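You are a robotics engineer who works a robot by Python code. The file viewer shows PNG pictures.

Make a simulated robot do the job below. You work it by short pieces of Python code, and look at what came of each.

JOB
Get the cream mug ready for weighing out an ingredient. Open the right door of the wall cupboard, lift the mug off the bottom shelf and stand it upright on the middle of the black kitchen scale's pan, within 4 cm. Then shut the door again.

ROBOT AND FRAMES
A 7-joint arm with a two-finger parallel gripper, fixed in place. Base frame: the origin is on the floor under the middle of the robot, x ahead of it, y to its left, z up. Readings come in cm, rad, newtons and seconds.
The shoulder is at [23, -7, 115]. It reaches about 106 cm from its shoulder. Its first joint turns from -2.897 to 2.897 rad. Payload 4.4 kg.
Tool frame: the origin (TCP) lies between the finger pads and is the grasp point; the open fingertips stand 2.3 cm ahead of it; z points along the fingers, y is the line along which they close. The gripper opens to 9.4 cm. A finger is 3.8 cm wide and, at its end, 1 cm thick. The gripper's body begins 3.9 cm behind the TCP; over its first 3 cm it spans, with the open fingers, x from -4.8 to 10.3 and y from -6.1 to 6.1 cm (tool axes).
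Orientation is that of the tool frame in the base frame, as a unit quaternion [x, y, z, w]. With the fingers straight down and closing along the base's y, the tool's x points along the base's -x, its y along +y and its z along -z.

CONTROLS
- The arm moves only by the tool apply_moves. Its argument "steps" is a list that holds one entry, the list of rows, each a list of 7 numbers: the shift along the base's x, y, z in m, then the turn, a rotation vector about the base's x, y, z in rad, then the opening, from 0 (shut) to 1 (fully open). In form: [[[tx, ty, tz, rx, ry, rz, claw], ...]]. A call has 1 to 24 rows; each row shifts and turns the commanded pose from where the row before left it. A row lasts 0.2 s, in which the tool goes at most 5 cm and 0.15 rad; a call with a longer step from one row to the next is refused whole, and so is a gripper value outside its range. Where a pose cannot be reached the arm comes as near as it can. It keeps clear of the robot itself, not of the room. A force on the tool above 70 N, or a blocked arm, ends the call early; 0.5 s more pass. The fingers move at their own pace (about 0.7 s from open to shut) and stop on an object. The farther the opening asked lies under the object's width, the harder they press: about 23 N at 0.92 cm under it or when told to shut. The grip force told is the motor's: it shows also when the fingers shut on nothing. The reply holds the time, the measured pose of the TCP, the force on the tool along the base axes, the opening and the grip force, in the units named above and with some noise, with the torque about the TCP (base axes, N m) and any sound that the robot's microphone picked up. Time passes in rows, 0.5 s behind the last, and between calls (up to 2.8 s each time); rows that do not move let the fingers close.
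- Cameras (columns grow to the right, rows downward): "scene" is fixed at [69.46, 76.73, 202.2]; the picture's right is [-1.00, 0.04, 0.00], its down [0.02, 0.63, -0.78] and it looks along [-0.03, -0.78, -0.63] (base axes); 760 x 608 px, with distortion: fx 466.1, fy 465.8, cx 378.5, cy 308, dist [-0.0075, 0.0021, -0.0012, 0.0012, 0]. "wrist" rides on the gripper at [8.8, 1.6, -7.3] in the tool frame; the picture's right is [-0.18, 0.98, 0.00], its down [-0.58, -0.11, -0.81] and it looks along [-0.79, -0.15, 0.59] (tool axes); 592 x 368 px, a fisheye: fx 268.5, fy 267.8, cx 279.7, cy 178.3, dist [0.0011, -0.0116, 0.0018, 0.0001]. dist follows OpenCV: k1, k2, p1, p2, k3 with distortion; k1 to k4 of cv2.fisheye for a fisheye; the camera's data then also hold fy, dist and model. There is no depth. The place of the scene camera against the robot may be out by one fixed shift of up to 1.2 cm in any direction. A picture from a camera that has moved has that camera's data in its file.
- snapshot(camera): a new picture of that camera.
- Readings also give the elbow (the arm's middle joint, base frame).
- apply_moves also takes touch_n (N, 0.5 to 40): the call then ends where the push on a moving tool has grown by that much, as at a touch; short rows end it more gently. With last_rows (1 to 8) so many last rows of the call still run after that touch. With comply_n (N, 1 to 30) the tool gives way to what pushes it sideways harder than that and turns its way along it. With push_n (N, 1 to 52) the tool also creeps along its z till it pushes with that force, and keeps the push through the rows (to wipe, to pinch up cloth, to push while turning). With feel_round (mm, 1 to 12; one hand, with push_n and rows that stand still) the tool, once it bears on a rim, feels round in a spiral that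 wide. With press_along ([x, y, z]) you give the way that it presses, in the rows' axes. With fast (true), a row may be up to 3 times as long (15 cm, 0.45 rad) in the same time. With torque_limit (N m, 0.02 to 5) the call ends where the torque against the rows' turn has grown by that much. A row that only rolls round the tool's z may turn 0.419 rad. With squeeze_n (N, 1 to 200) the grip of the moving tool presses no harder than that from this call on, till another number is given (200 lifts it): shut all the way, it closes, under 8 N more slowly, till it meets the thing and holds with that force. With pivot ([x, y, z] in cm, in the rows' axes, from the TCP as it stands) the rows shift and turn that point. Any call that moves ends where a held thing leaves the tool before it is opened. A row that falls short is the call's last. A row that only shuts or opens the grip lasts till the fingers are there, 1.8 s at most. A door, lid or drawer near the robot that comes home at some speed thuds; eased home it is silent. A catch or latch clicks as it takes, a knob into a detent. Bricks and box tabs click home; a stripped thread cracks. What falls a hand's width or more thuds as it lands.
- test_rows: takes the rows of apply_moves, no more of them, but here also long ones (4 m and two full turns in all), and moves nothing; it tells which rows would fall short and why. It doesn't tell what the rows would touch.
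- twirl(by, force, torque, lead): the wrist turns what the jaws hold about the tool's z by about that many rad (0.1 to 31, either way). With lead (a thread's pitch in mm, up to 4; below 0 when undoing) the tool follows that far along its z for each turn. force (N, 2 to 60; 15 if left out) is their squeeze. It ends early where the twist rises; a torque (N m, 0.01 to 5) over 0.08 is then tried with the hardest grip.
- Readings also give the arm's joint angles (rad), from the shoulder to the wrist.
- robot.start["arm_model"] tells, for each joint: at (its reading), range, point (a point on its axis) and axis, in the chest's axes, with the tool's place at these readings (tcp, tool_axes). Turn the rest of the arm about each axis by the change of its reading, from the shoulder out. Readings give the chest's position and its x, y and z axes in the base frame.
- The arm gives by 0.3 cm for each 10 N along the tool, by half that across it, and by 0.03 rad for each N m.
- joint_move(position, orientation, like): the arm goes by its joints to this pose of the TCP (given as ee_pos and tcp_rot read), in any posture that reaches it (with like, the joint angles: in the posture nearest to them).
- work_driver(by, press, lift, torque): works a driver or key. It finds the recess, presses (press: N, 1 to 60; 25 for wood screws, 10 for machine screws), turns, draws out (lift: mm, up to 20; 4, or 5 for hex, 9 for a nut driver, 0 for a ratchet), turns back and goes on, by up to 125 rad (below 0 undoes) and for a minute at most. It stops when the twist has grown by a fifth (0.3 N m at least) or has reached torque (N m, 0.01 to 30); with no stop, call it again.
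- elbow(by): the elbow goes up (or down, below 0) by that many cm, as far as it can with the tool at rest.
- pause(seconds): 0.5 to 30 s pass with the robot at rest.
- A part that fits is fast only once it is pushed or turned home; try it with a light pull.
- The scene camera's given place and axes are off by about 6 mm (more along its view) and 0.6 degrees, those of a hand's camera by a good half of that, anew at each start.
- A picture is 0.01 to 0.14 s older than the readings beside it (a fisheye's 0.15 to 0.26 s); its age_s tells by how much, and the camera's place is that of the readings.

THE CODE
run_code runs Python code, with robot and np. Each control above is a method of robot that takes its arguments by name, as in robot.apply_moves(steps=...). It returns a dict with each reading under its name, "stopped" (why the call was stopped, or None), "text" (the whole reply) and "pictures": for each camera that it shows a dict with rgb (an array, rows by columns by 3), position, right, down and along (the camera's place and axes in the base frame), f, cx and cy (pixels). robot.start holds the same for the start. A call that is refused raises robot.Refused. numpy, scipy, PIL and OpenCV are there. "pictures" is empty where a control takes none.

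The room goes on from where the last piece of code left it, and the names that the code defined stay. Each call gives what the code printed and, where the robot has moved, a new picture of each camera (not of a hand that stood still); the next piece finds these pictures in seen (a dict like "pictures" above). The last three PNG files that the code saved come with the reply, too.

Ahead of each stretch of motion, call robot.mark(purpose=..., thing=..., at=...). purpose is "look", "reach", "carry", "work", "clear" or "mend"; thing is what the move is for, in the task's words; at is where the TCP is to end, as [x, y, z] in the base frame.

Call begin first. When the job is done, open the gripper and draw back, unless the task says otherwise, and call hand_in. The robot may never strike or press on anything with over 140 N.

Request:
begin()

```text
The code runs in /workdir/runs/start0.
t: 0.0
ee_pos: [53.78, 8.75, 163.85]
tcp_rot: [0.0, 1.0, 0.0, 0.0]
wrist_force: [-0.1, -0.5, 0.4]
wrist_torque: [-0.01, 0.01, -0.03]
finger_gap: 9.36
finger_force: 0.0
joint angles: [-0.415, -0.134, 0.045, 1.307, 0.007, 1.97, 0.464]
elbow: [20.98, -7.72, 161.8]
chest position: [23.14, -0.01, 114.95]
chest axes: [[1.0, -0.0002, -0.001], [0.0002, 1.0, 0.0001], [0.001, -0.0001, 1.0]]
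at 0 s; pictures: scene, wrist
```

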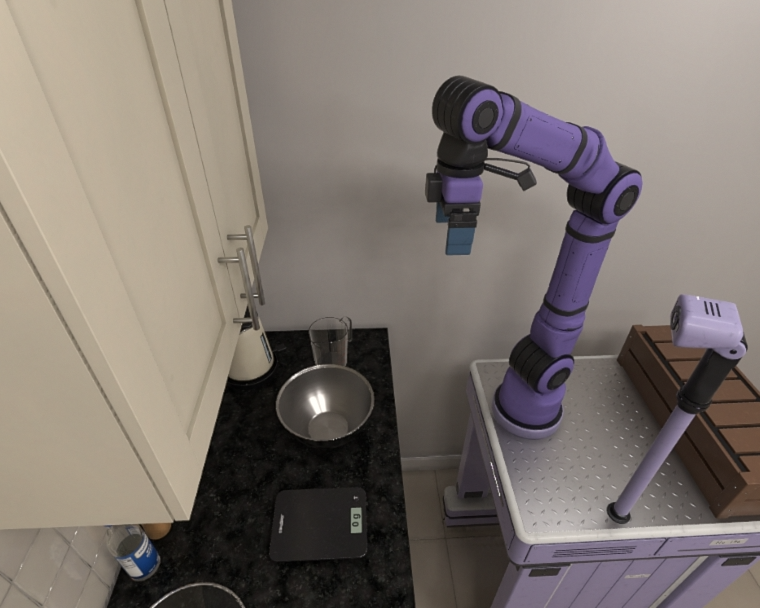

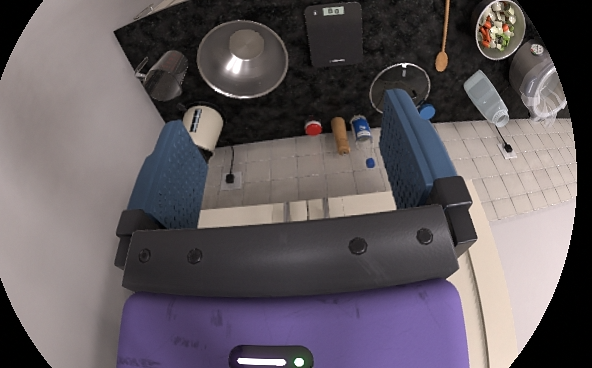

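```python
import numpy as np, cv2
from PIL import Image
s=robot.start
for k,v in s.items():
    if k!='pictures': print(k, v)
for c,p in s['pictures'].items():
    print(c,{k:v for k,v in p.items() if k!='rgb'})
P0=s['pictures']
Image.fromarray(P0['scene']['rgb']).resize((1520,1216),Image.LANCZOS).save('s0.png')
Image.fromarray(P0['wrist']['rgb']).resize((1776,1104),Image.LANCZOS).save('w0.png')
print([x for x in dir(robot) if not x.startswith('_')])
```

```text
stopped None
text t: 0.0
ee_pos: [53.78, 8.75, 163.85]
tcp_rot: [0.0, 1.0, 0.0, 0.0]
wrist_force: [-0.1, -0.5, 0.4]
wrist_torque: [-0.01, 0.01, -0.03]
finger_gap: 9.36
finger_force: 0.0
joint angles: [-0.415, -0.134, 0.045, 1.307, 0.007, 1.97, 0.464]
elbow: [20.98, -7.72, 161.8]
chest position: [23.14, -0.01, 114.95]
chest axes: [[1.0, -0.0002, -0.001], [0.0002, 1.0, 0.0001], [0.001, -0.0001, 1.0]]
t 0.0
ee_pos [53.78, 8.75, 163.85]
tcp_rot [0.0, 1.0, 0.0, 0.0]
wrist_force [-0.1, -0.5, 0.4]
wrist_torque [-0.01, 0.01, -0.03]
finger_gap 9.36
finger_force 0.0
joint angles [-0.415, -0.134, 0.045, 1.307, 0.007, 1.97, 0.464]
elbow [20.98, -7.72, 161.8]
chest position [23.14, -0.01, 114.95]
chest axes [[1.0, -0.0002, -0.001], [0.0002, 1.0, 0.0001], [0.001, -0.0001, 1.0]]
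arm_model {'at': [-0.41626, -0.13509, 0.04608, 1.30673, 0.00663, 1.9696, 0.46461], 'range': [[-2.86234, 2.86234], [-1.46608, 2.05949], [-2.56563, 2.56563], [0.03491, 2.56563], [-2.86234, 2.86234], [-2.00713, 2.00713], [-3.00197, 3.00197]], 'point': [[-0.1, -6.99, -15.95], [-0.11, -6.99, 0.05], [-1.85, -7.75, 13.92], [-2.19, -7.67, 46.83], [7.24, -2.91, 55.83], [30.4, 8.7, 66.78], [30.41, 8.7, 59.78]], 'axis': [[0.001, -0.0001, -1.0], [-0.4043, 0.9146, -0.0005], [-0.1241, -0.0543, 0.9908], [-0.4456, 0.8952, -0.0067], [0.8235, 0.4128, 0.3891], [-0.448, 0.8941, -0.0006], [0.001, -0.0001, -1.0]], 'slides': [False, False, False, False, False, False, False], 'tcp': [30.42, 8.7, 49.08], 'tool_axes': [[-1.0, 0.0001, -0.001], [0.0001, 1.0, -0.0001], [0.001, -0.0001, -1.0]]}
scene {'position': array([ 69.46,  76.73, 202.2 ]), 'right': array([-0.9994,  0.036 ,  0.    ]), 'down': array([ 0.0227,  0.6283, -0.7776]), 'along': array([-0.028 , -0.7771, -0.6287]), 'f': 466.1, 'cx': 378.5, 'cy': 308.0, 'fy': 465.8, 'dist': array([-0.0075,  0.0021, -0.0012,  0.0012,  0.    ]), 'model': 'radial', 'age_s': 0.034}
wrist {'position': array([ 44.98,  10.13, 171.38]), 'right': array([ 1.836e-01,  9.830e-01, -6.000e-04]), 'down': array([ 0.582 , -0.1082,  0.806 ]), 'along': array([ 0.7922, -0.1483, -0.592 ]), 'f': 268.5, 'cx': 279.7, 'cy': 178.3, 'fy': 267.8, 'dist': array([ 0.0011, -0.0116,  0.0018,  0.0001]), 'model': 'fisheye', 'age_s': 0.204}
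['Refused', 'start']
at 0 s; pictures: s0.png, w0.png
```

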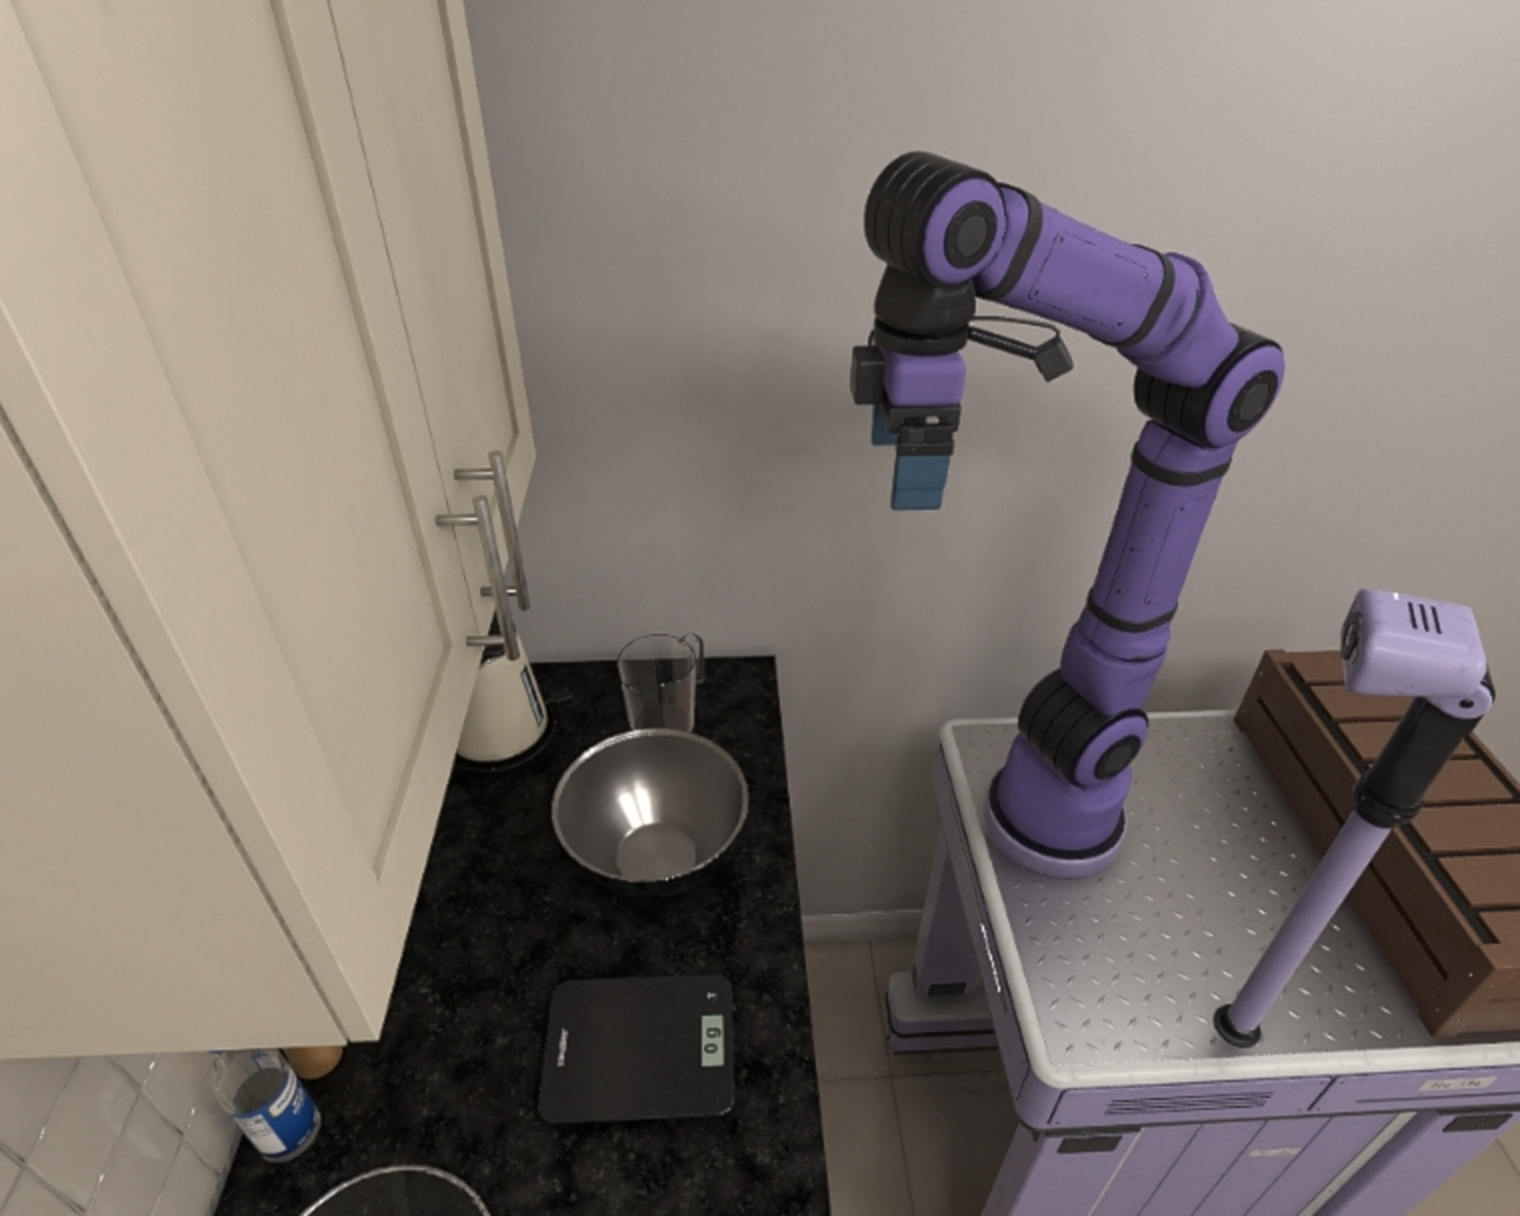

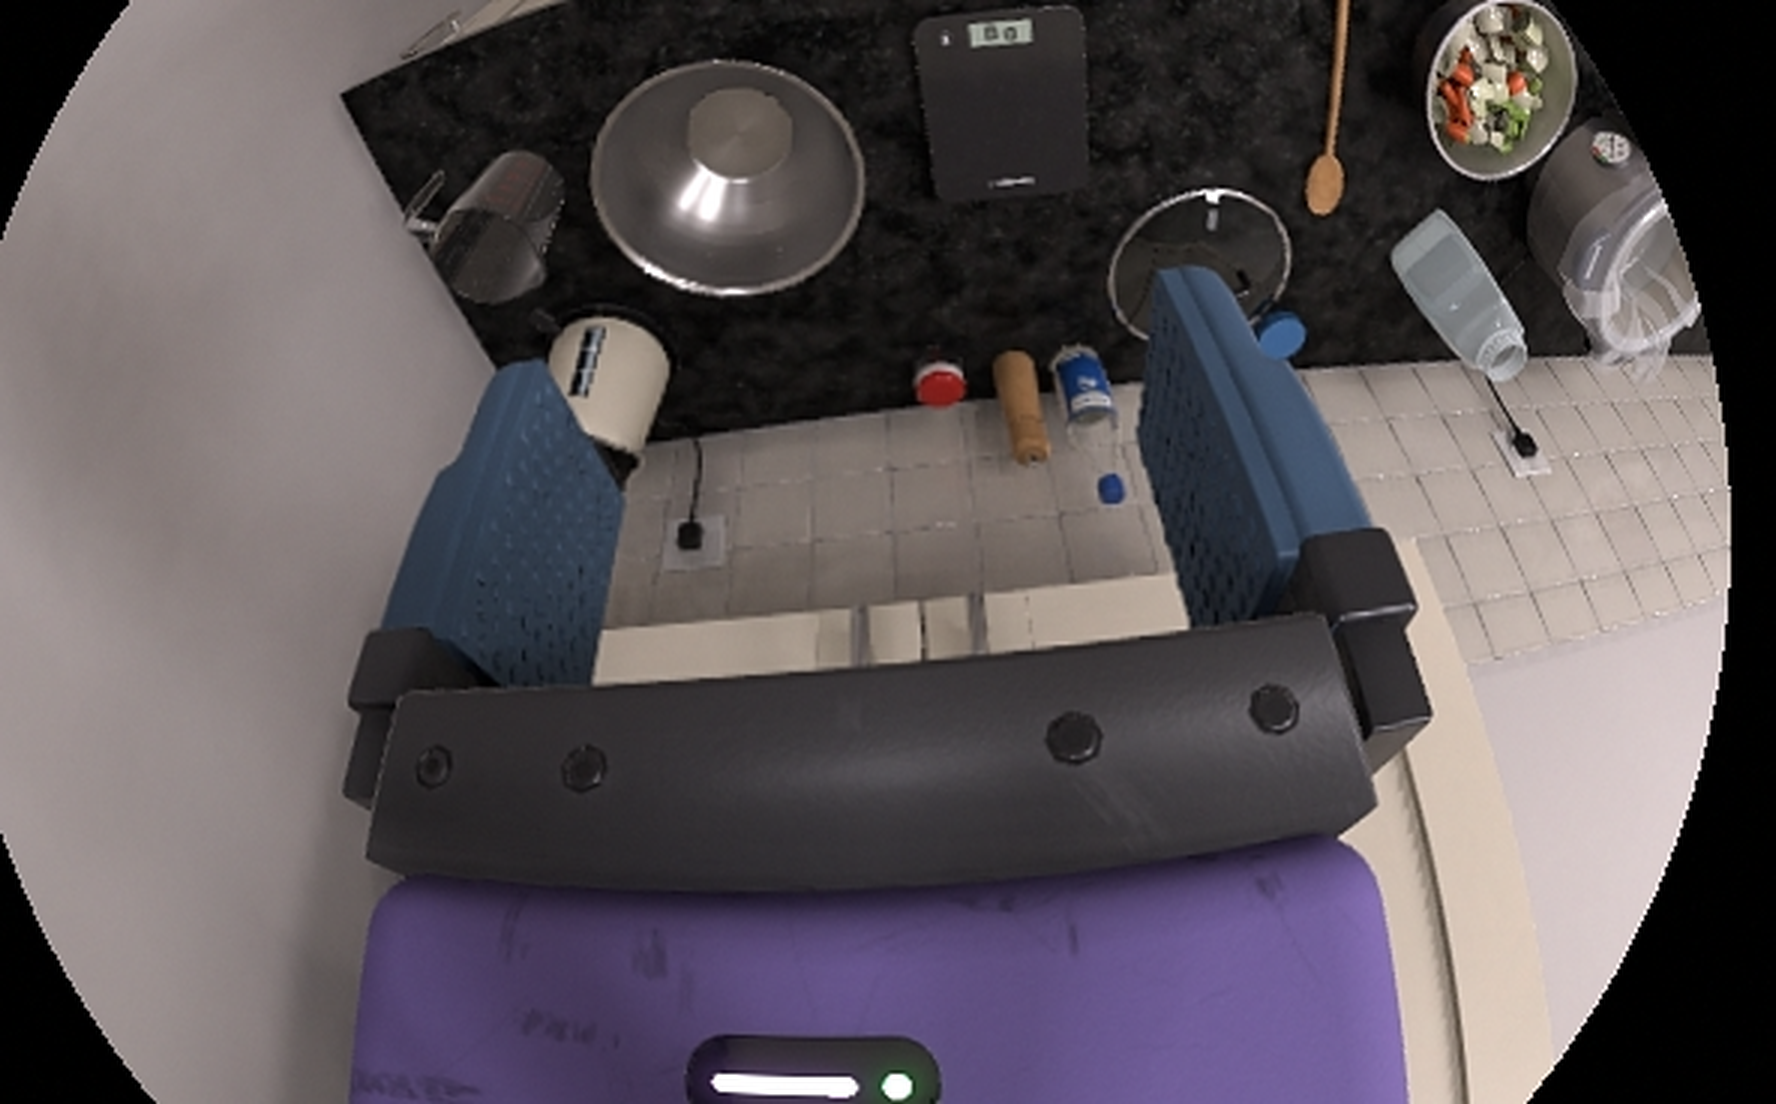

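```python
from scipy.spatial.transform import Rotation as Rot
def Kof(p): return np.array([[p['f'],0,p['cx']],[0,p.get('fy',p['f']),p['cy']],[0,0,1.]])
def Rof(p):
    M=np.array([p['right'],p['down'],p['along']],float).T
    u,_,vt=np.linalg.svd(M); return u@vt
def ray(p,uv):
    pts=np.array(uv,float).reshape(1,1,2)
    if p['model']=='fisheye':
        x=(uv[0]-p['cx'])/p['f']; y=(uv[1]-p['cy'])/p['fy']; td=np.hypot(x,y); k=p['dist']; t=td
        for _ in range(30):
            t-= (t*(1+k[0]*t**2+k[1]*t**4+k[2]*t**6+k[3]*t**8)-td)/(1+3*k[0]*t**2+5*k[1]*t**4+7*k[2]*t**6+9*k[3]*t**8)
        d=np.array([np.sin(t)*x/max(td,1e-9),np.sin(t)*y/max(td,1e-9),np.cos(t)])
    else:
        n=cv2.undistortPoints(pts,Kof(p),np.array(p['dist'],float)).ravel(); d=np.array([n[0],n[1],1.])
    d=Rof(p)@d
    return np.array(p['position'],float), d/np.linalg.norm(d)
def proj(p,X):
    X=np.atleast_2d(np.array(X,float)); c=(X-p['position'])@Rof(p)
    if p['model']=='fisheye':
        r=np.hypot(c[:,0],c[:,1]); t=np.arctan2(r,c[:,2]); k=p['dist']
        td=t*(1+k[0]*t**2+k[1]*t**4+k[2]*t**6+k[3]*t**8)
        return np.c_[p['cx']+p['f']*td*c[:,0]/r,p['cy']+p['fy']*td*c[:,1]/r]
    return cv2.projectPoints(c.reshape(-1,1,3),np.zeros(3),np.zeros(3),Kof(p),np.array(p['dist'],float))[0].reshape(-1,2)
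def tri(*obs):
    A=np.zeros((3,3)); b=np.zeros(3); rs=[ray(p,uv) for p,uv in obs]
    for o,d in rs:
        M=np.eye(3)-np.outer(d,d); A+=M; b+=M@o
    X=np.linalg.solve(A,b)
    return X.round(2),[round(float(np.linalg.norm(np.cross(X-o,d))),2) for o,d in rs]
def onplane(p,uv,ax,val):
    o,d=ray(p,uv); return (o+d*(val-o[ax])/d[ax]).round(2)
def crop(p,x0,y0,x1,y1,sc,name,gain=1.0,step=10,pts=None,gamma=1.0):
    im=p['rgb'][y0:y1,x0:x1].astype(float)
    im=np.clip(255*(im*gain/255)**gamma,0,255).astype(np.uint8)
    im=cv2.resize(im,None,fx=sc,fy=sc,interpolation=cv2.INTER_CUBIC)
    for x in range(-(-x0//step)*step,x1,step):
        u=int((x-x0+.5)*sc); cv2.line(im,(u,0),(u,8),(255,255,0),1); cv2.putText(im,str(x),(u-12,20),0,0.38,(255,0,0),1)
    for y in range(-(-y0//step)*step,y1,step):
        v=int((y-y0+.5)*sc); cv2.line(im,(0,v),(8,v),(255,255,0),1); cv2.putText(im,str(y),(10,v+4),0,0.38,(255,0,0),1)
    if pts is not None:
        for u,v in pts:
            if np.isfinite(u) and abs(u)<5000 and abs(v)<5000: cv2.circle(im,(int((u-x0+.5)*sc),int((v-y0+.5)*sc)),2,(0,255,0),-1)
    Image.fromarray(im).save(name)
S0,W0=P0['scene'],P0['wrist']
crop(S0,200,205,290,345,8,'a.png')
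crop(W0,255,180,355,235,12,'b.png')
crop(S0,255,475,385,575,8,'c.png',gamma=0.6)
f2=lambda u,v:((u+.5)/2-.5,(v+.5)/2-.5); f3=lambda u,v:((u+.5)/3-.5,(v+.5)/3-.5)
print('counter corner',tri((S0,f2(775,656)),(W0,f3(341,95))))
print('display',tri((S0,f2(712,1041)),(W0,f3(1000,33))))
print('logo',tri((S0,f2(562,1048)),(W0,f3(1012,182))))
print('T',tri((S0,f2(712,995)),(W0,f3(946,38))))
print('door corner L',tri((S0,f2(378,1040)),(W0,f3(1413,538))))
print('bowl bottom',tri((S0,f2(656,855)),(W0,f3(740,133))))
```

```text
counter corner (array([ 61.1 , -53.06,  87.14]), [0.57, 0.57])
display (array([72.88, 21.03, 90.51]), [0.18, 0.18])
logo (array([91.24, 21.05, 90.1 ]), [0.1, 0.1])
T (array([72.76, 15.46, 91.09]), [0.31, 0.31])
door corner L (array([ 93.5 ,  45.69, 141.47]), [0.14, 0.14])
bowl bottom (array([81.01, -7.93, 88.63]), [0.45, 0.45])
at 0 s; pictures: a.png, b.png, c.png
```

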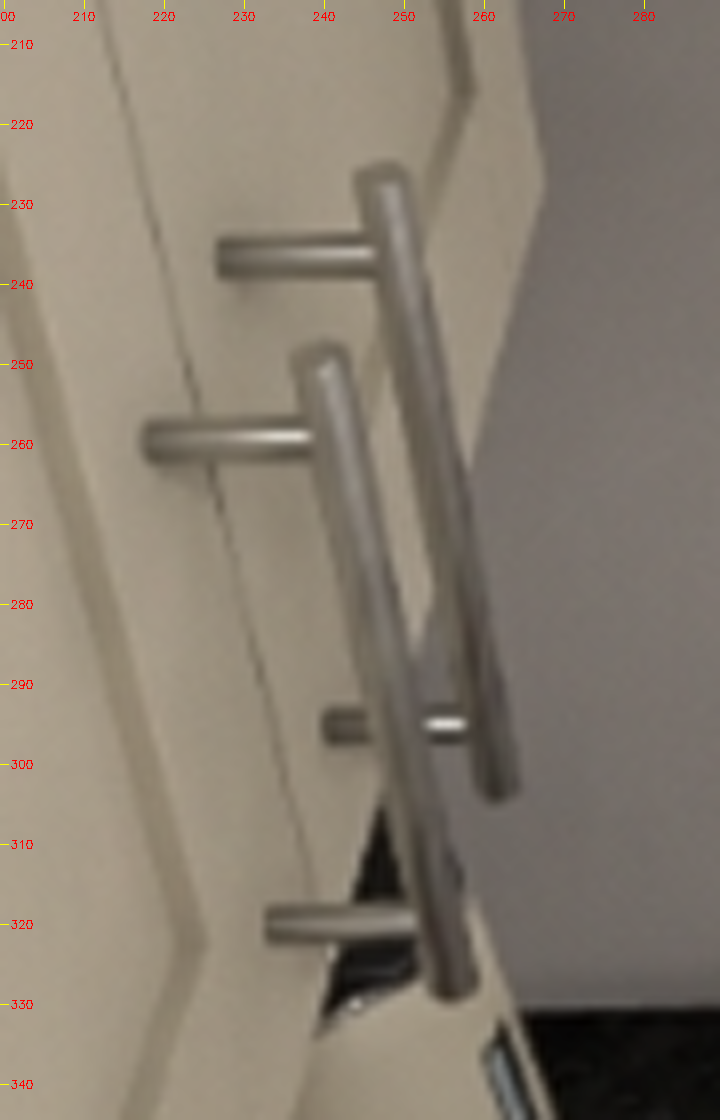

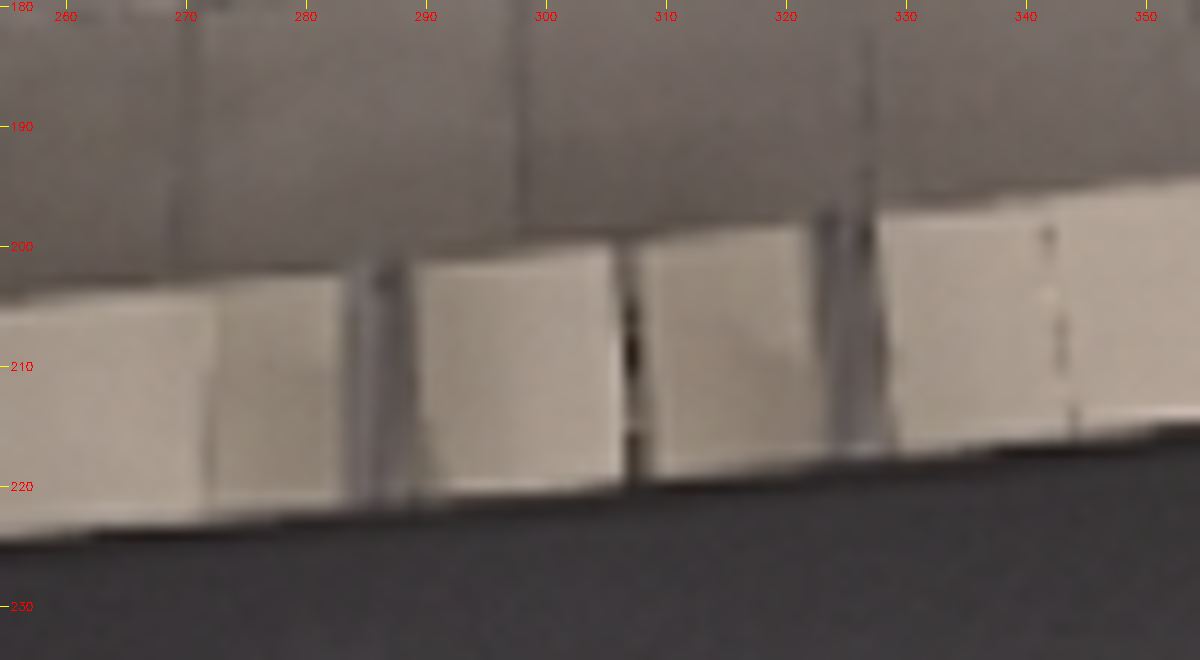

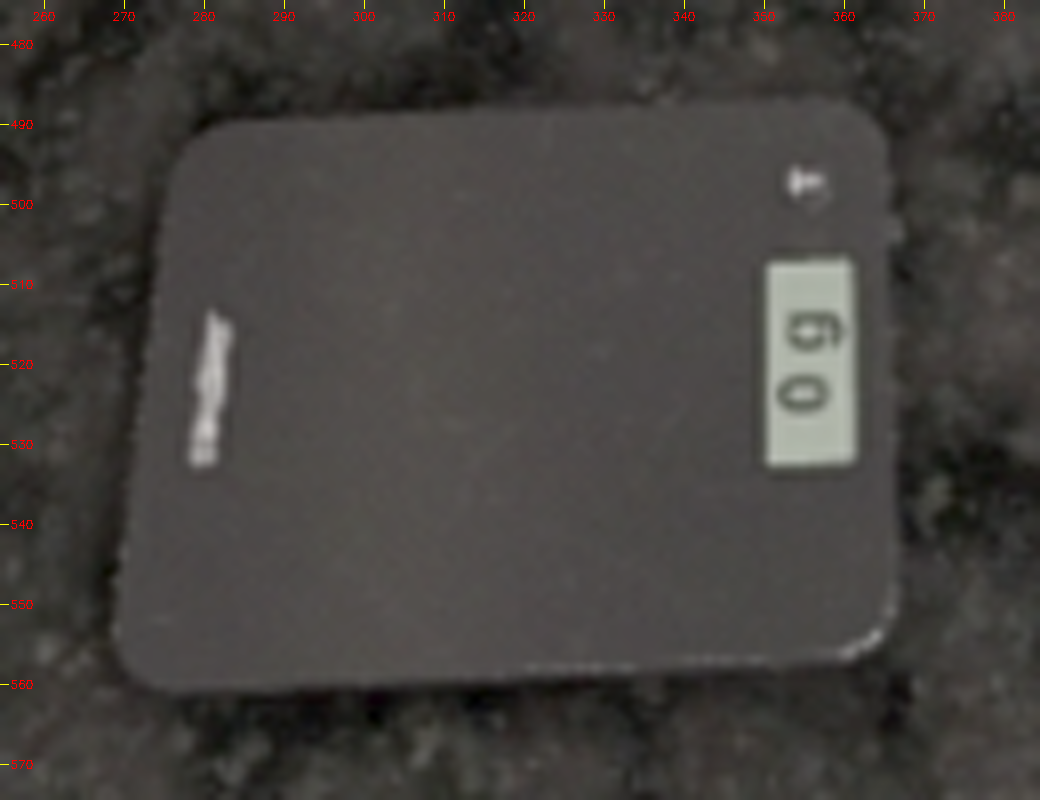

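```python
print('R handle bottom',tri((S0,(261.7,303.5)),(W0,(286,201.5))))
print('L handle bottom',tri((S0,(256,328.5)),(W0,(325,197.5))))
print('gap bottom',tri((S0,(240,327)),(W0,(306.6,199.5))))
for X in (93,93.5,94):
    print(X)
    for n,uv in dict(Lcorner=(188.7,519.7),gap=(240,327),Rcorner=(267.5,228),postRtop=(227,236.7),postRbot=(240.2,295.3),postLtop=(217.7,259.5),postLbot=(233,320),Redgetop=(232,0)).items():
        print('  ',n,onplane(S0,uv,0,X))
for n,uv in dict(Rtop=(247.3,226.5),Rbot=(261.7,303.5),Rpost=(249,236.3)).items(): print(n,onplane(S0,uv,0,90.2))
for uv in [(276,490),(365,486),(367,557),(268,561)]: print(onplane(S0,uv,2,90.4))
am=robot.start['arm_model']
CH=np.array(robot.start['chest position']); CA=np.array(robot.start['chest axes'])
def fk(q):
    pts=np.array(am['point'],float); ax=np.array(am['axis'],float); ax/=np.linalg.norm(ax,axis=1)[:,None]
    T=np.eye(4); out=[]; axs=[]
    for i in range(7):
        out.append(T[:3,:3]@pts[i]+T[:3,3]); axs.append(T[:3,:3]@ax[i])
        R=Rot.from_rotvec(ax[i]*(q[i]-am['at'][i])).as_matrix()
        M=np.eye(4); M[:3,:3]=R; M[:3,3]=pts[i]-R@pts[i]; T=T@M
    p=T[:3,:3]@np.array(am['tcp'])+T[:3,3]; R=T[:3,:3]@np.array(am['tool_axes']).T
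    return CH+CA.T@p, CA.T@R, np.array(out)@CA+CH, np.array(axs)@CA
print(fk(robot.start['joint angles']))
print(fk(np.zeros(7)))
# check scene camera against the finger tips
tp=np.array(robot.start['ee_pos'])
pts=[tp+[dx,dy,-2.3] for dx in(-1.9,1.9) for dy in (-5.7,-4.7,4.7,5.7)]
crop(S0,415,140,545,270,8,'a.png',pts=list(proj(S0,pts))+list(proj(S0,W0['position'])))
```

```text
R handle bottom (array([ 90.14,   2.82, 143.87]), [0.32, 0.32])
L handle bottom (array([ 89.94,  10.56, 144.  ]), [0.33, 0.33])
gap bottom (array([ 94.26,   6.7 , 141.25]), [0.21, 0.21])
93
   Lcorner [ 93.    46.39 143.05]
   gap [ 93.    10.39 144.7 ]
   Rcorner [ 93.   -25.19 145.73]
   postRtop [ 93.     5.85 161.39]
   postRbot [ 93.     6.14 148.91]
   postLtop [ 93.    12.85 161.28]
   postLbot [ 93.    12.99 148.63]
   Redgetop [ 93.   -27.31 192.38]
93.5
   Lcorner [ 93.5   45.75 141.79]
   gap [ 93.5    8.98 143.48]
   Rcorner [ 93.5  -27.36 144.53]
   postRtop [ 93.5    4.35 160.52]
   postRbot [ 93.5    4.64 147.78]
   postLtop [ 93.5   11.5  160.41]
   postLbot [ 93.5   11.64 147.5 ]
   Redgetop [ 93.5  -29.52 192.17]
94
   Lcorner [ 94.    45.11 140.54]
   gap [ 94.     7.57 142.26]
   Rcorner [ 94.   -29.52 143.33]
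   postRtop [ 94.     2.84 159.65]
   postRbot [ 94.     3.14 146.65]
   postLtop [ 94.    10.14 159.54]
   postLbot [ 94.    10.28 146.36]
   Redgetop [ 94.   -31.73 191.96]
Rtop [ 90.2    2.23 161.29]
Rbot [ 90.2   2.9 144.3]
Rpost [ 90.2    2.39 159.39]
[93.59 12.22 90.4 ]
[70.65 11.88 90.4 ]
[70.45 29.62 90.4 ]
[93.1  29.74 90.4 ]
(array([ 53.69052479,   8.62513893, 163.95346594]), array([[-9.99997627e-01,  1.87798891e-03, -1.80811559e-03],
       [ 1.87873304e-03,  9.99998226e-01, -2.99185796e-04],
       [ 1.80754077e-03, -3.02481519e-04, -9.99999331e-01]]), array([[ 23.022652  ,  -6.998385  ,  98.999401  ],
       [ 23.02864998,  -6.99999056, 114.999411  ],
       [ 21.31524955,  -7.75276037, 128.87312315],
       [ 21.0431109 ,  -7.66519184, 161.78375163],
       [ 30.50579233,  -2.92617774, 170.76050453],
       [ 53.72022488,   8.62867044, 181.6534609 ],
       [ 53.71056972,   8.62726897, 174.65345702]]), array([[-1.99999899e-08, -1.99999899e-07, -1.00000050e+00],
       [-4.02974453e-01,  9.15211383e-01, -4.24010198e-06],
       [-1.22197807e-01, -5.37828875e-02,  9.91047969e-01],
       [-4.43349422e-01,  8.96329157e-01, -5.97114566e-03],
       [ 8.25453422e-01,  4.10848227e-01,  3.87080430e-01],
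       [-4.45836959e-01,  8.95114242e-01,  4.75902950e-04],
       [-1.80811468e-03, -2.99185645e-04, -9.99998826e-01]]))
(array([ 23.03781126,  -6.99984822, 220.70266162]), array([[ 1.00000097e+00,  2.58566693e-04,  2.02475097e-04],
       [-2.58584526e-04,  9.99999998e-01,  8.81530832e-05],
       [-2.02442354e-04, -8.79054491e-05,  1.00000099e+00]]), array([[ 23.022652  ,  -6.998385  ,  98.999401  ],
       [ 23.02749224,  -7.00227219, 114.999411  ],
       [ 23.02631677,  -7.00075872, 128.99877864],
       [ 27.21556853,  -7.00025765, 161.64294151],
       [ 23.0375109 ,  -7.00073277, 174.87647947],
       [ 23.03652297,  -7.00176093, 203.00264162],
       [ 23.03494439,  -7.0018612 , 210.00265211]]), array([[-1.99999899e-08, -1.99999899e-07, -1.00000050e+00],
       [ 2.35681668e-04,  9.99999997e-01, -4.24010198e-06],
       [ 9.01964751e-05,  1.98689482e-05,  1.00000050e+00],
       [ 2.62153887e-04,  9.99999990e-01,  3.15468759e-05],
       [ 1.91411208e-04, -5.14076340e-05,  1.00000049e+00],
       [ 2.46075082e-04,  9.99999994e-01, -2.54166474e-05],
       [ 2.02474995e-04,  8.81530387e-05,  1.00000048e+00]]))
at 0 s; pictures: a.png
```

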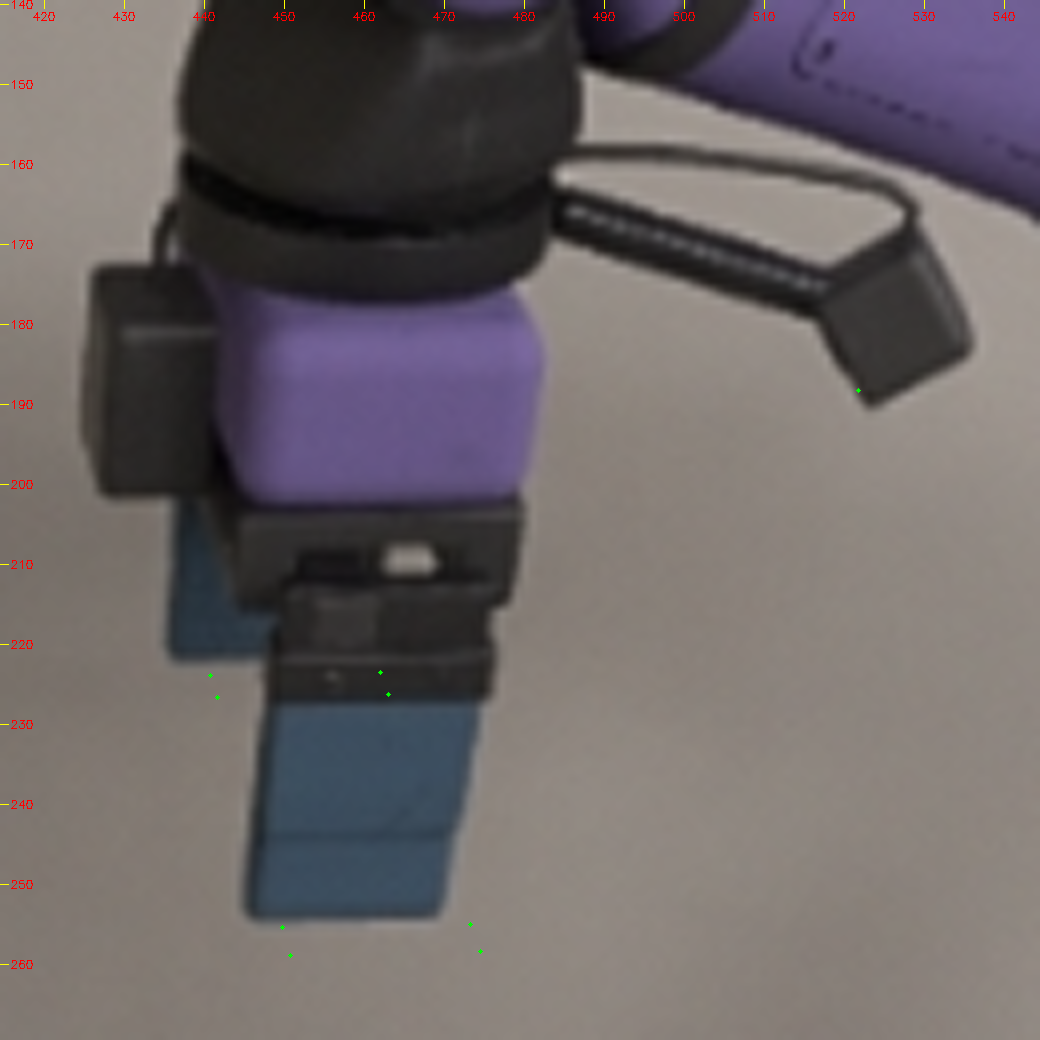

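```python
from scipy.optimize import least_squares
np.set_printoptions(precision=3,suppress=True,linewidth=160)
RNG=np.array(am['range'])
def toolR(yaw,pitch=0,roll=0):
    # camera up; yaw about z (deg), pitch down (deg)
    B=np.array([[0,0,1.],[0,-1,0],[1,0,0]]).T
    return Rot.from_euler('ZYX',[yaw,pitch,roll],degrees=True).as_matrix()@B
def ik(p,R,q0,w=0.02,qref=None):
    qref=q0 if qref is None else qref
    def f(q):
        pp,RR,_,_=fk(q)
        return np.r_[(pp-p)/10,Rot.from_matrix(RR@R.T).as_rotvec()*3,w*(q-qref)]
    r=least_squares(f,np.clip(q0,RNG[:,0]+1e-3,RNG[:,1]-1e-3),bounds=(RNG[:,0],RNG[:,1]))
    return r.x,np.linalg.norm(r.fun[:6])
q0=np.array(robot.start['joint angles'])
H=np.array([94.0,-33.3]); h0=np.array([90.1,2.8])
def hpos(a,z=152.5):
    a=np.radians(a); c,s=np.cos(a),np.sin(a); v=h0-H
    return np.array([H[0]+c*v[0]-s*v[1],H[1]+s*v[0]+c*v[1],z])
for yaw,pitch in [(0,0),(0,10),(15,10),(20,10)]:
  for like in ([-.2,.2,0,1.7,1.5,.2,1.6],[-.2,.2,0,1.7,-1.5,-.2,-1.6]):
    R=toolR(yaw,pitch)
    print(yaw,pitch,ik(hpos(0)-10*R[:,2],R,np.array(like)),ik(hpos(0),R,np.array(like)))
def rows_from(p0,R0,poses):
    rows=[];p=np.array(p0,float);R=R0
    for pp,RR,g in poses:
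        rows.append([*((np.array(pp)-p)/100),*Rot.from_matrix(RR@R.T).as_rotvec(),g]); p=np.array(pp,float);R=RR
    return [[float(x) for x in r] for r in rows]
R=toolR(0,10); q1,_=ik(hpos(0)-10*R[:,2],R,np.array([-.2,.2,0,1.7,1.5,.2,1.6]))
poses=[]
for s_ in np.linspace(0,1,25)[1:]:
    p,RR,pts,_=fk(q0+(q1-q0)*s_); poses.append((p,RR,1))
print(np.array([p for p,_,_ in poses])[::3])
R0=Rot.from_quat(robot.start['tcp_rot']).as_matrix()
r=robot.test_rows(steps=[rows_from(robot.start['ee_pos'],R0,poses)])
print(r)
print('mast base',onplane(S0,(619,513),2,97), 'wall',onplane(S0,(430,470),2,0))
```

```text
0 0 (array([-0.347, -0.089, -0.095,  1.986,  0.673, -0.412,  2.502]), np.float64(0.0009225902016164628)) (array([-0.019,  0.119,  0.196,  1.756,  0.623, -0.372,  2.528]), np.float64(0.001015878009209804))
0 0 (array([-0.362, -0.089, -0.109,  1.986, -2.467,  0.412, -0.642]), np.float64(0.0010213762952878548)) (array([-0.   ,  0.12 ,  0.216,  1.756, -2.516,  0.373, -0.618]), np.float64(0.0011178226771511735))
0 10 (array([-0.198, -0.097,  0.04 ,  1.877,  1.449, -0.235,  1.742]), np.float64(0.00021521179313183783)) (array([-0.195,  0.112,  0.   ,  1.687,  1.316, -0.199,  1.865]), np.float64(0.0004886467607509992))
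0 10 (array([-0.199, -0.097,  0.039,  1.877, -1.693,  0.235, -1.399]), np.float64(0.00038565453105138264)) (array([-0.187,  0.112,  0.008,  1.687, -1.826,  0.199, -1.277]), np.float64(0.0006971143434810349))
15 10 (array([-0.123, -0.101, -0.05 ,  1.881,  1.732,  0.188,  1.368]), np.float64(0.0005419760766977783)) (array([-0.205,  0.111, -0.11 ,  1.69 ,  1.88 ,  0.175,  1.24 ]), np.float64(0.0008968340031975882))
15 10 (array([-0.127, -0.101, -0.055,  1.881, -1.407, -0.188, -1.776]), np.float64(0.0003237542339142496)) (array([-0.193,  0.111, -0.097,  1.69 , -1.258, -0.174, -1.906]), np.float64(0.0006698847198004689))
20 10 (array([-0.12 , -0.088, -0.1  ,  1.867,  1.638,  0.323,  1.432]), np.float64(0.0002211550969019282)) (array([-0.133,  0.117, -0.063,  1.681,  1.738,  0.28 ,  1.355]), np.float64(0.00036554234345748956))
20 10 (array([-0.117, -0.087, -0.098,  1.867, -1.503, -0.323, -1.711]), np.float64(9.945683145635409e-05)) (array([-0.132,  0.117, -0.063,  1.681, -1.402, -0.281, -1.788]), np.float64(0.0002167548439522859))
[[ 54.951   9.999 163.093]
 [ 58.563  14.007 161.284]
 [ 62.165  17.283 160.578]
 [ 65.99   19.162 160.653]
 [ 70.056  19.146 160.938]
 [ 74.097  17.006 160.756]
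 [ 77.578  12.847 159.506]
 [ 79.804   7.125 156.829]]
{'stopped': None, 'text': 'every row is in reach', 'every row is in reach': '', 'pictures': {}}
mast base [11.63 24.71 97.  ] wall [ 40.13 -47.82   0.  ]
at 0 s; pictures: scene, wrist
```

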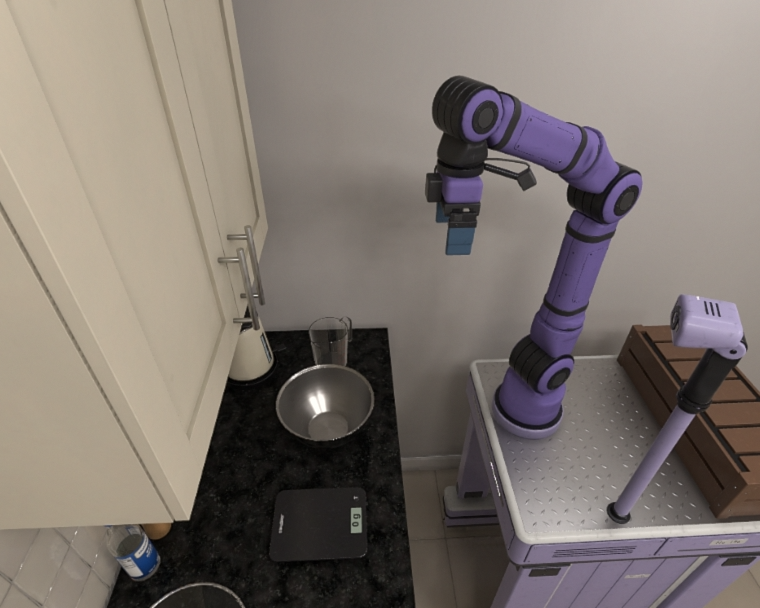

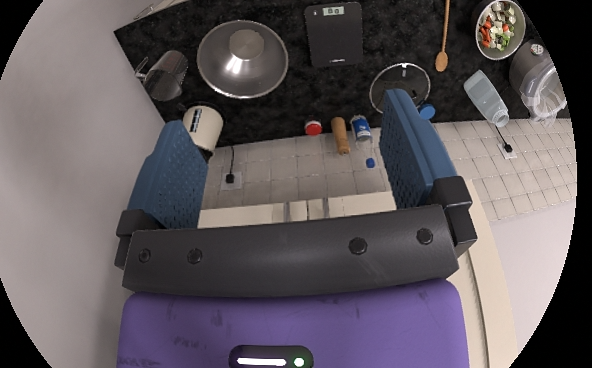

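```python
LOG=[]
def show(r):
    global last
    last=r; LOG.append(r)
    print(r['text'])
    if r.get('stopped'): print('STOPPED',r['stopped'])
R=toolR(20,10); p=hpos(0)-10*R[:,2]
q1,e=ik(p,R,np.array([-.2,-.09,-0.1,1.87,1.64,.32,1.43]))
path=np.array([fk(q0+(q1-q0)*s_)[0] for s_ in np.linspace(0,1,9)]); print(q1,e,path)
robot.mark(purpose='reach',thing='handle of the right cupboard door',at=[float(x) for x in hpos(0)])
r=robot.joint_move(position=[float(x) for x in p],orientation=[float(x) for x in Rot.from_matrix(R).as_quat()],like=[float(x) for x in q1])
show(r); cmd=(p.copy(),R.copy())
```

```text
[-0.163 -0.088 -0.14   1.867  1.636  0.318  1.431] 5.332246400779933e-06 [[ 53.691   8.625 163.953]
 [ 56.71   11.537 161.649]
 [ 59.778  14.024 160.287]
 [ 63.16   15.583 159.754]
 [ 66.968  15.751 159.71 ]
 [ 71.081  14.192 159.65 ]
 [ 75.141  10.791 159.013]
 [ 78.603   5.716 157.31 ]
 [ 80.846  -0.568 154.236]]
t: 3.7
ee_pos: [80.8, -0.52, 154.19]
tcp_rot: [0.755, 0.134, 0.632, -0.113]
wrist_force: [0.0, 0.5, 0.3]
wrist_torque: [0.02, 0.05, 0.03]
finger_gap: 9.36
finger_force: 0.1
joint angles: [-0.195, -0.091, -0.168, 1.868, 1.625, 0.314, 1.442]
elbow: [22.93, -7.65, 161.74]
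chest position: [23.15, -0.02, 114.95]
chest axes: [[1.0, 0.0, -0.0011], [0.0, 1.0, 0.0002], [0.0011, -0.0002, 1.0]]
at 4 s; pictures: scene, wrist
```

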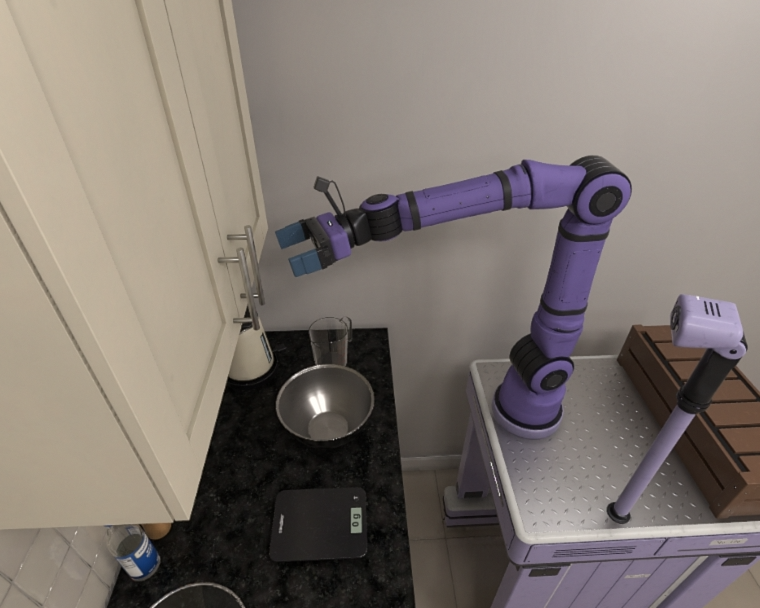

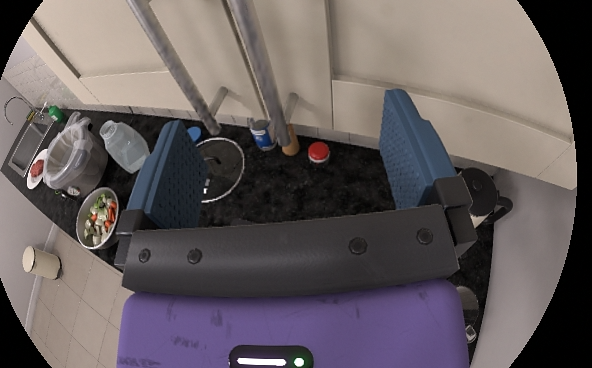

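```python
W1=robot.snapshot(camera='wrist')['pictures']['wrist']; S1=seen['scene']
print({k:v for k,v in W1.items() if k!='rgb'})
bar=[[90.1,2.8,z] for z in np.arange(144,161.1,2)]+[[90.1,10.6,z] for z in np.arange(144,161.1,2)]+[[94,y,141.3] for y in np.arange(-33.3,47,5)]
crop(W1,110,0,350,170,6,'a.png',pts=proj(W1,bar))
crop(W1,470,90,592,230,7,'b.png',pts=proj(W1,bar))
tp=np.array(last['ee_pos']); Rm=Rot.from_quat(last['tcp_rot']).as_matrix()
pts=[tp+Rm@[dx,dy,2.3] for dx in(-1.9,1.9) for dy in (-5.7,-4.7,4.7,5.7)]
crop(S1,255,170,365,290,8,'c.png',pts=list(proj(S1,pts))+list(proj(S1,W1['position'])))
```

```text
{'position': array([ 76.19,  -3.99, 164.22]), 'right': array([ 0.307, -0.934, -0.184]), 'down': array([-0.879, -0.203, -0.432]), 'along': array([ 0.366,  0.294, -0.883]), 'f': 268.5, 'cx': 279.7, 'cy': 178.3, 'fy': 267.8, 'dist': array([ 0.001, -0.012,  0.002,  0.   ]), 'model': 'fisheye', 'age_s': 0.185}
at 4 s; pictures: a.png, b.png, c.png
```

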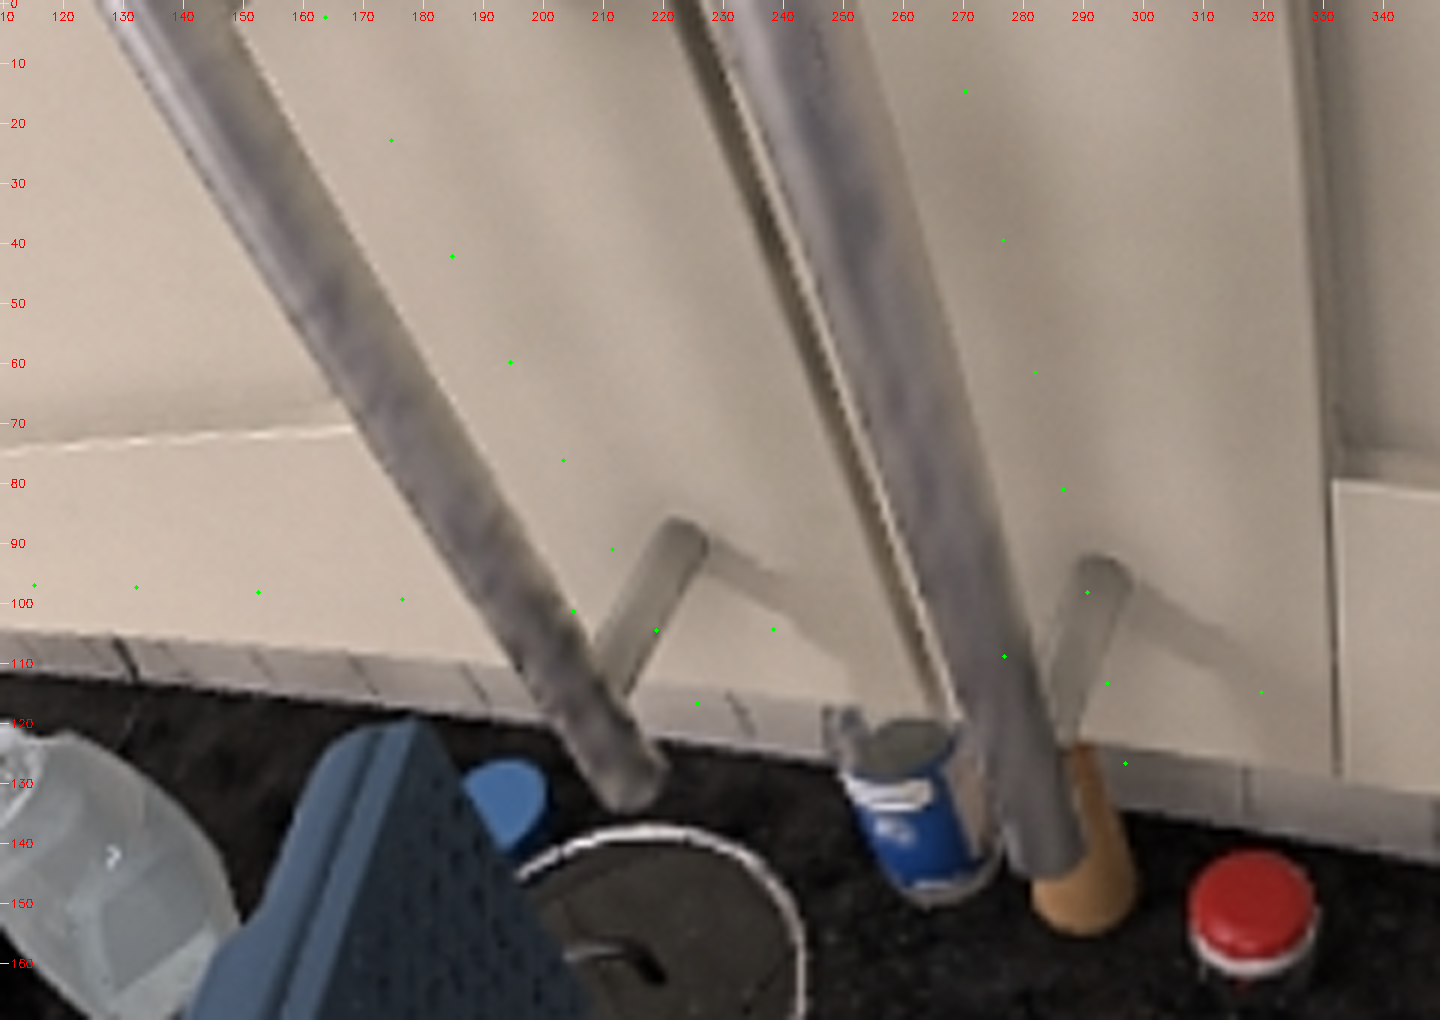

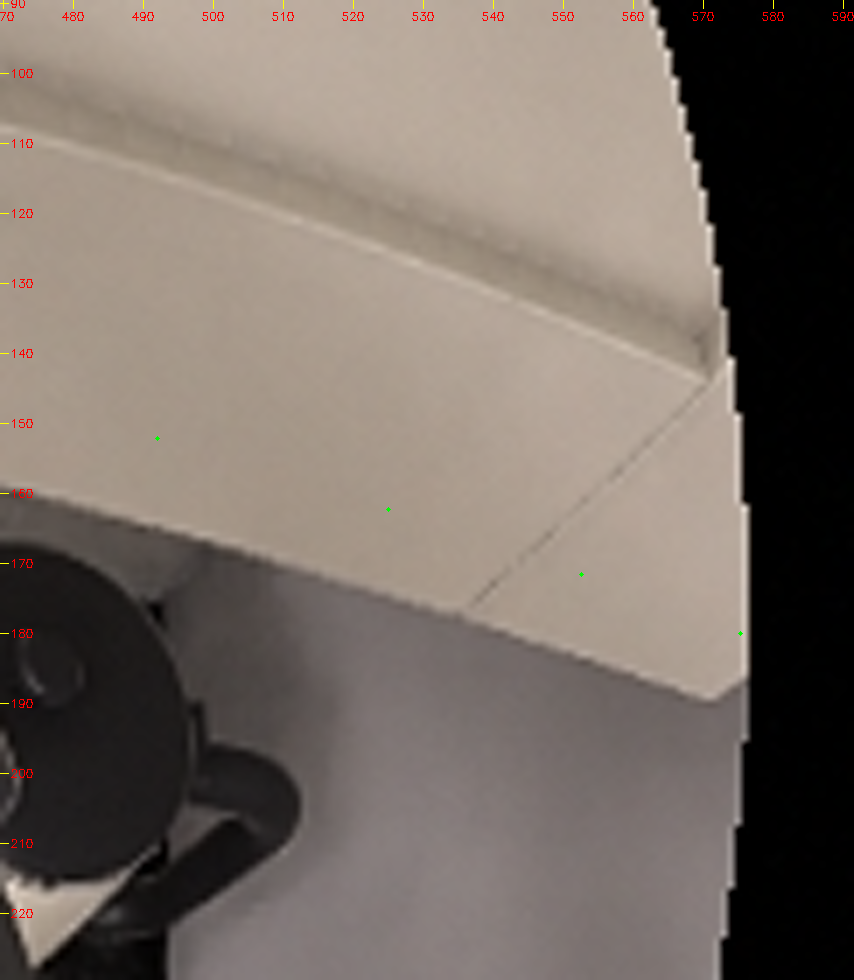

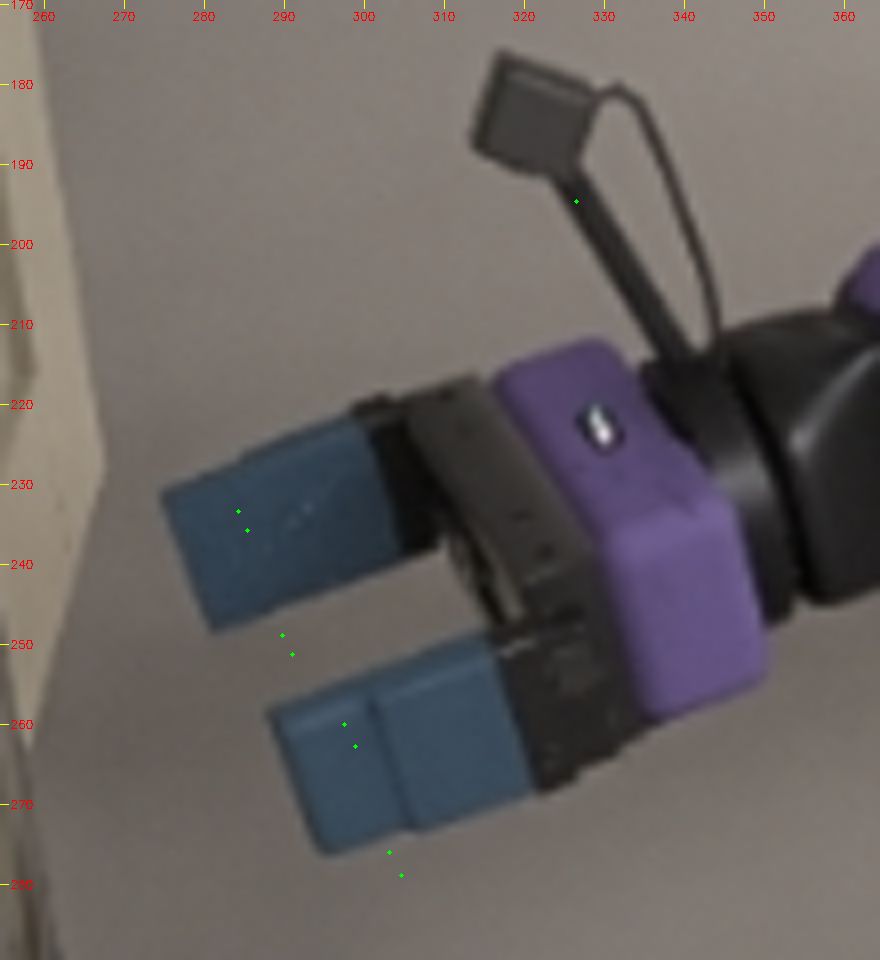

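```python
pts=[tp+Rm@[dx,dy,2.3] for dx in(-1.9,1.9) for dy in (-5.7,-4.68,4.68,5.7)]
crop(W1,125,105,225,225,9,'a.png',pts=proj(W1,pts),gamma=0.7)
crop(W1,365,75,465,215,8,'b.png',pts=proj(W1,pts),gamma=0.7)
crop(W1,20,20,130,130,9,'c.png')
```

```text
at 4 s; pictures: a.png, b.png, c.png
```

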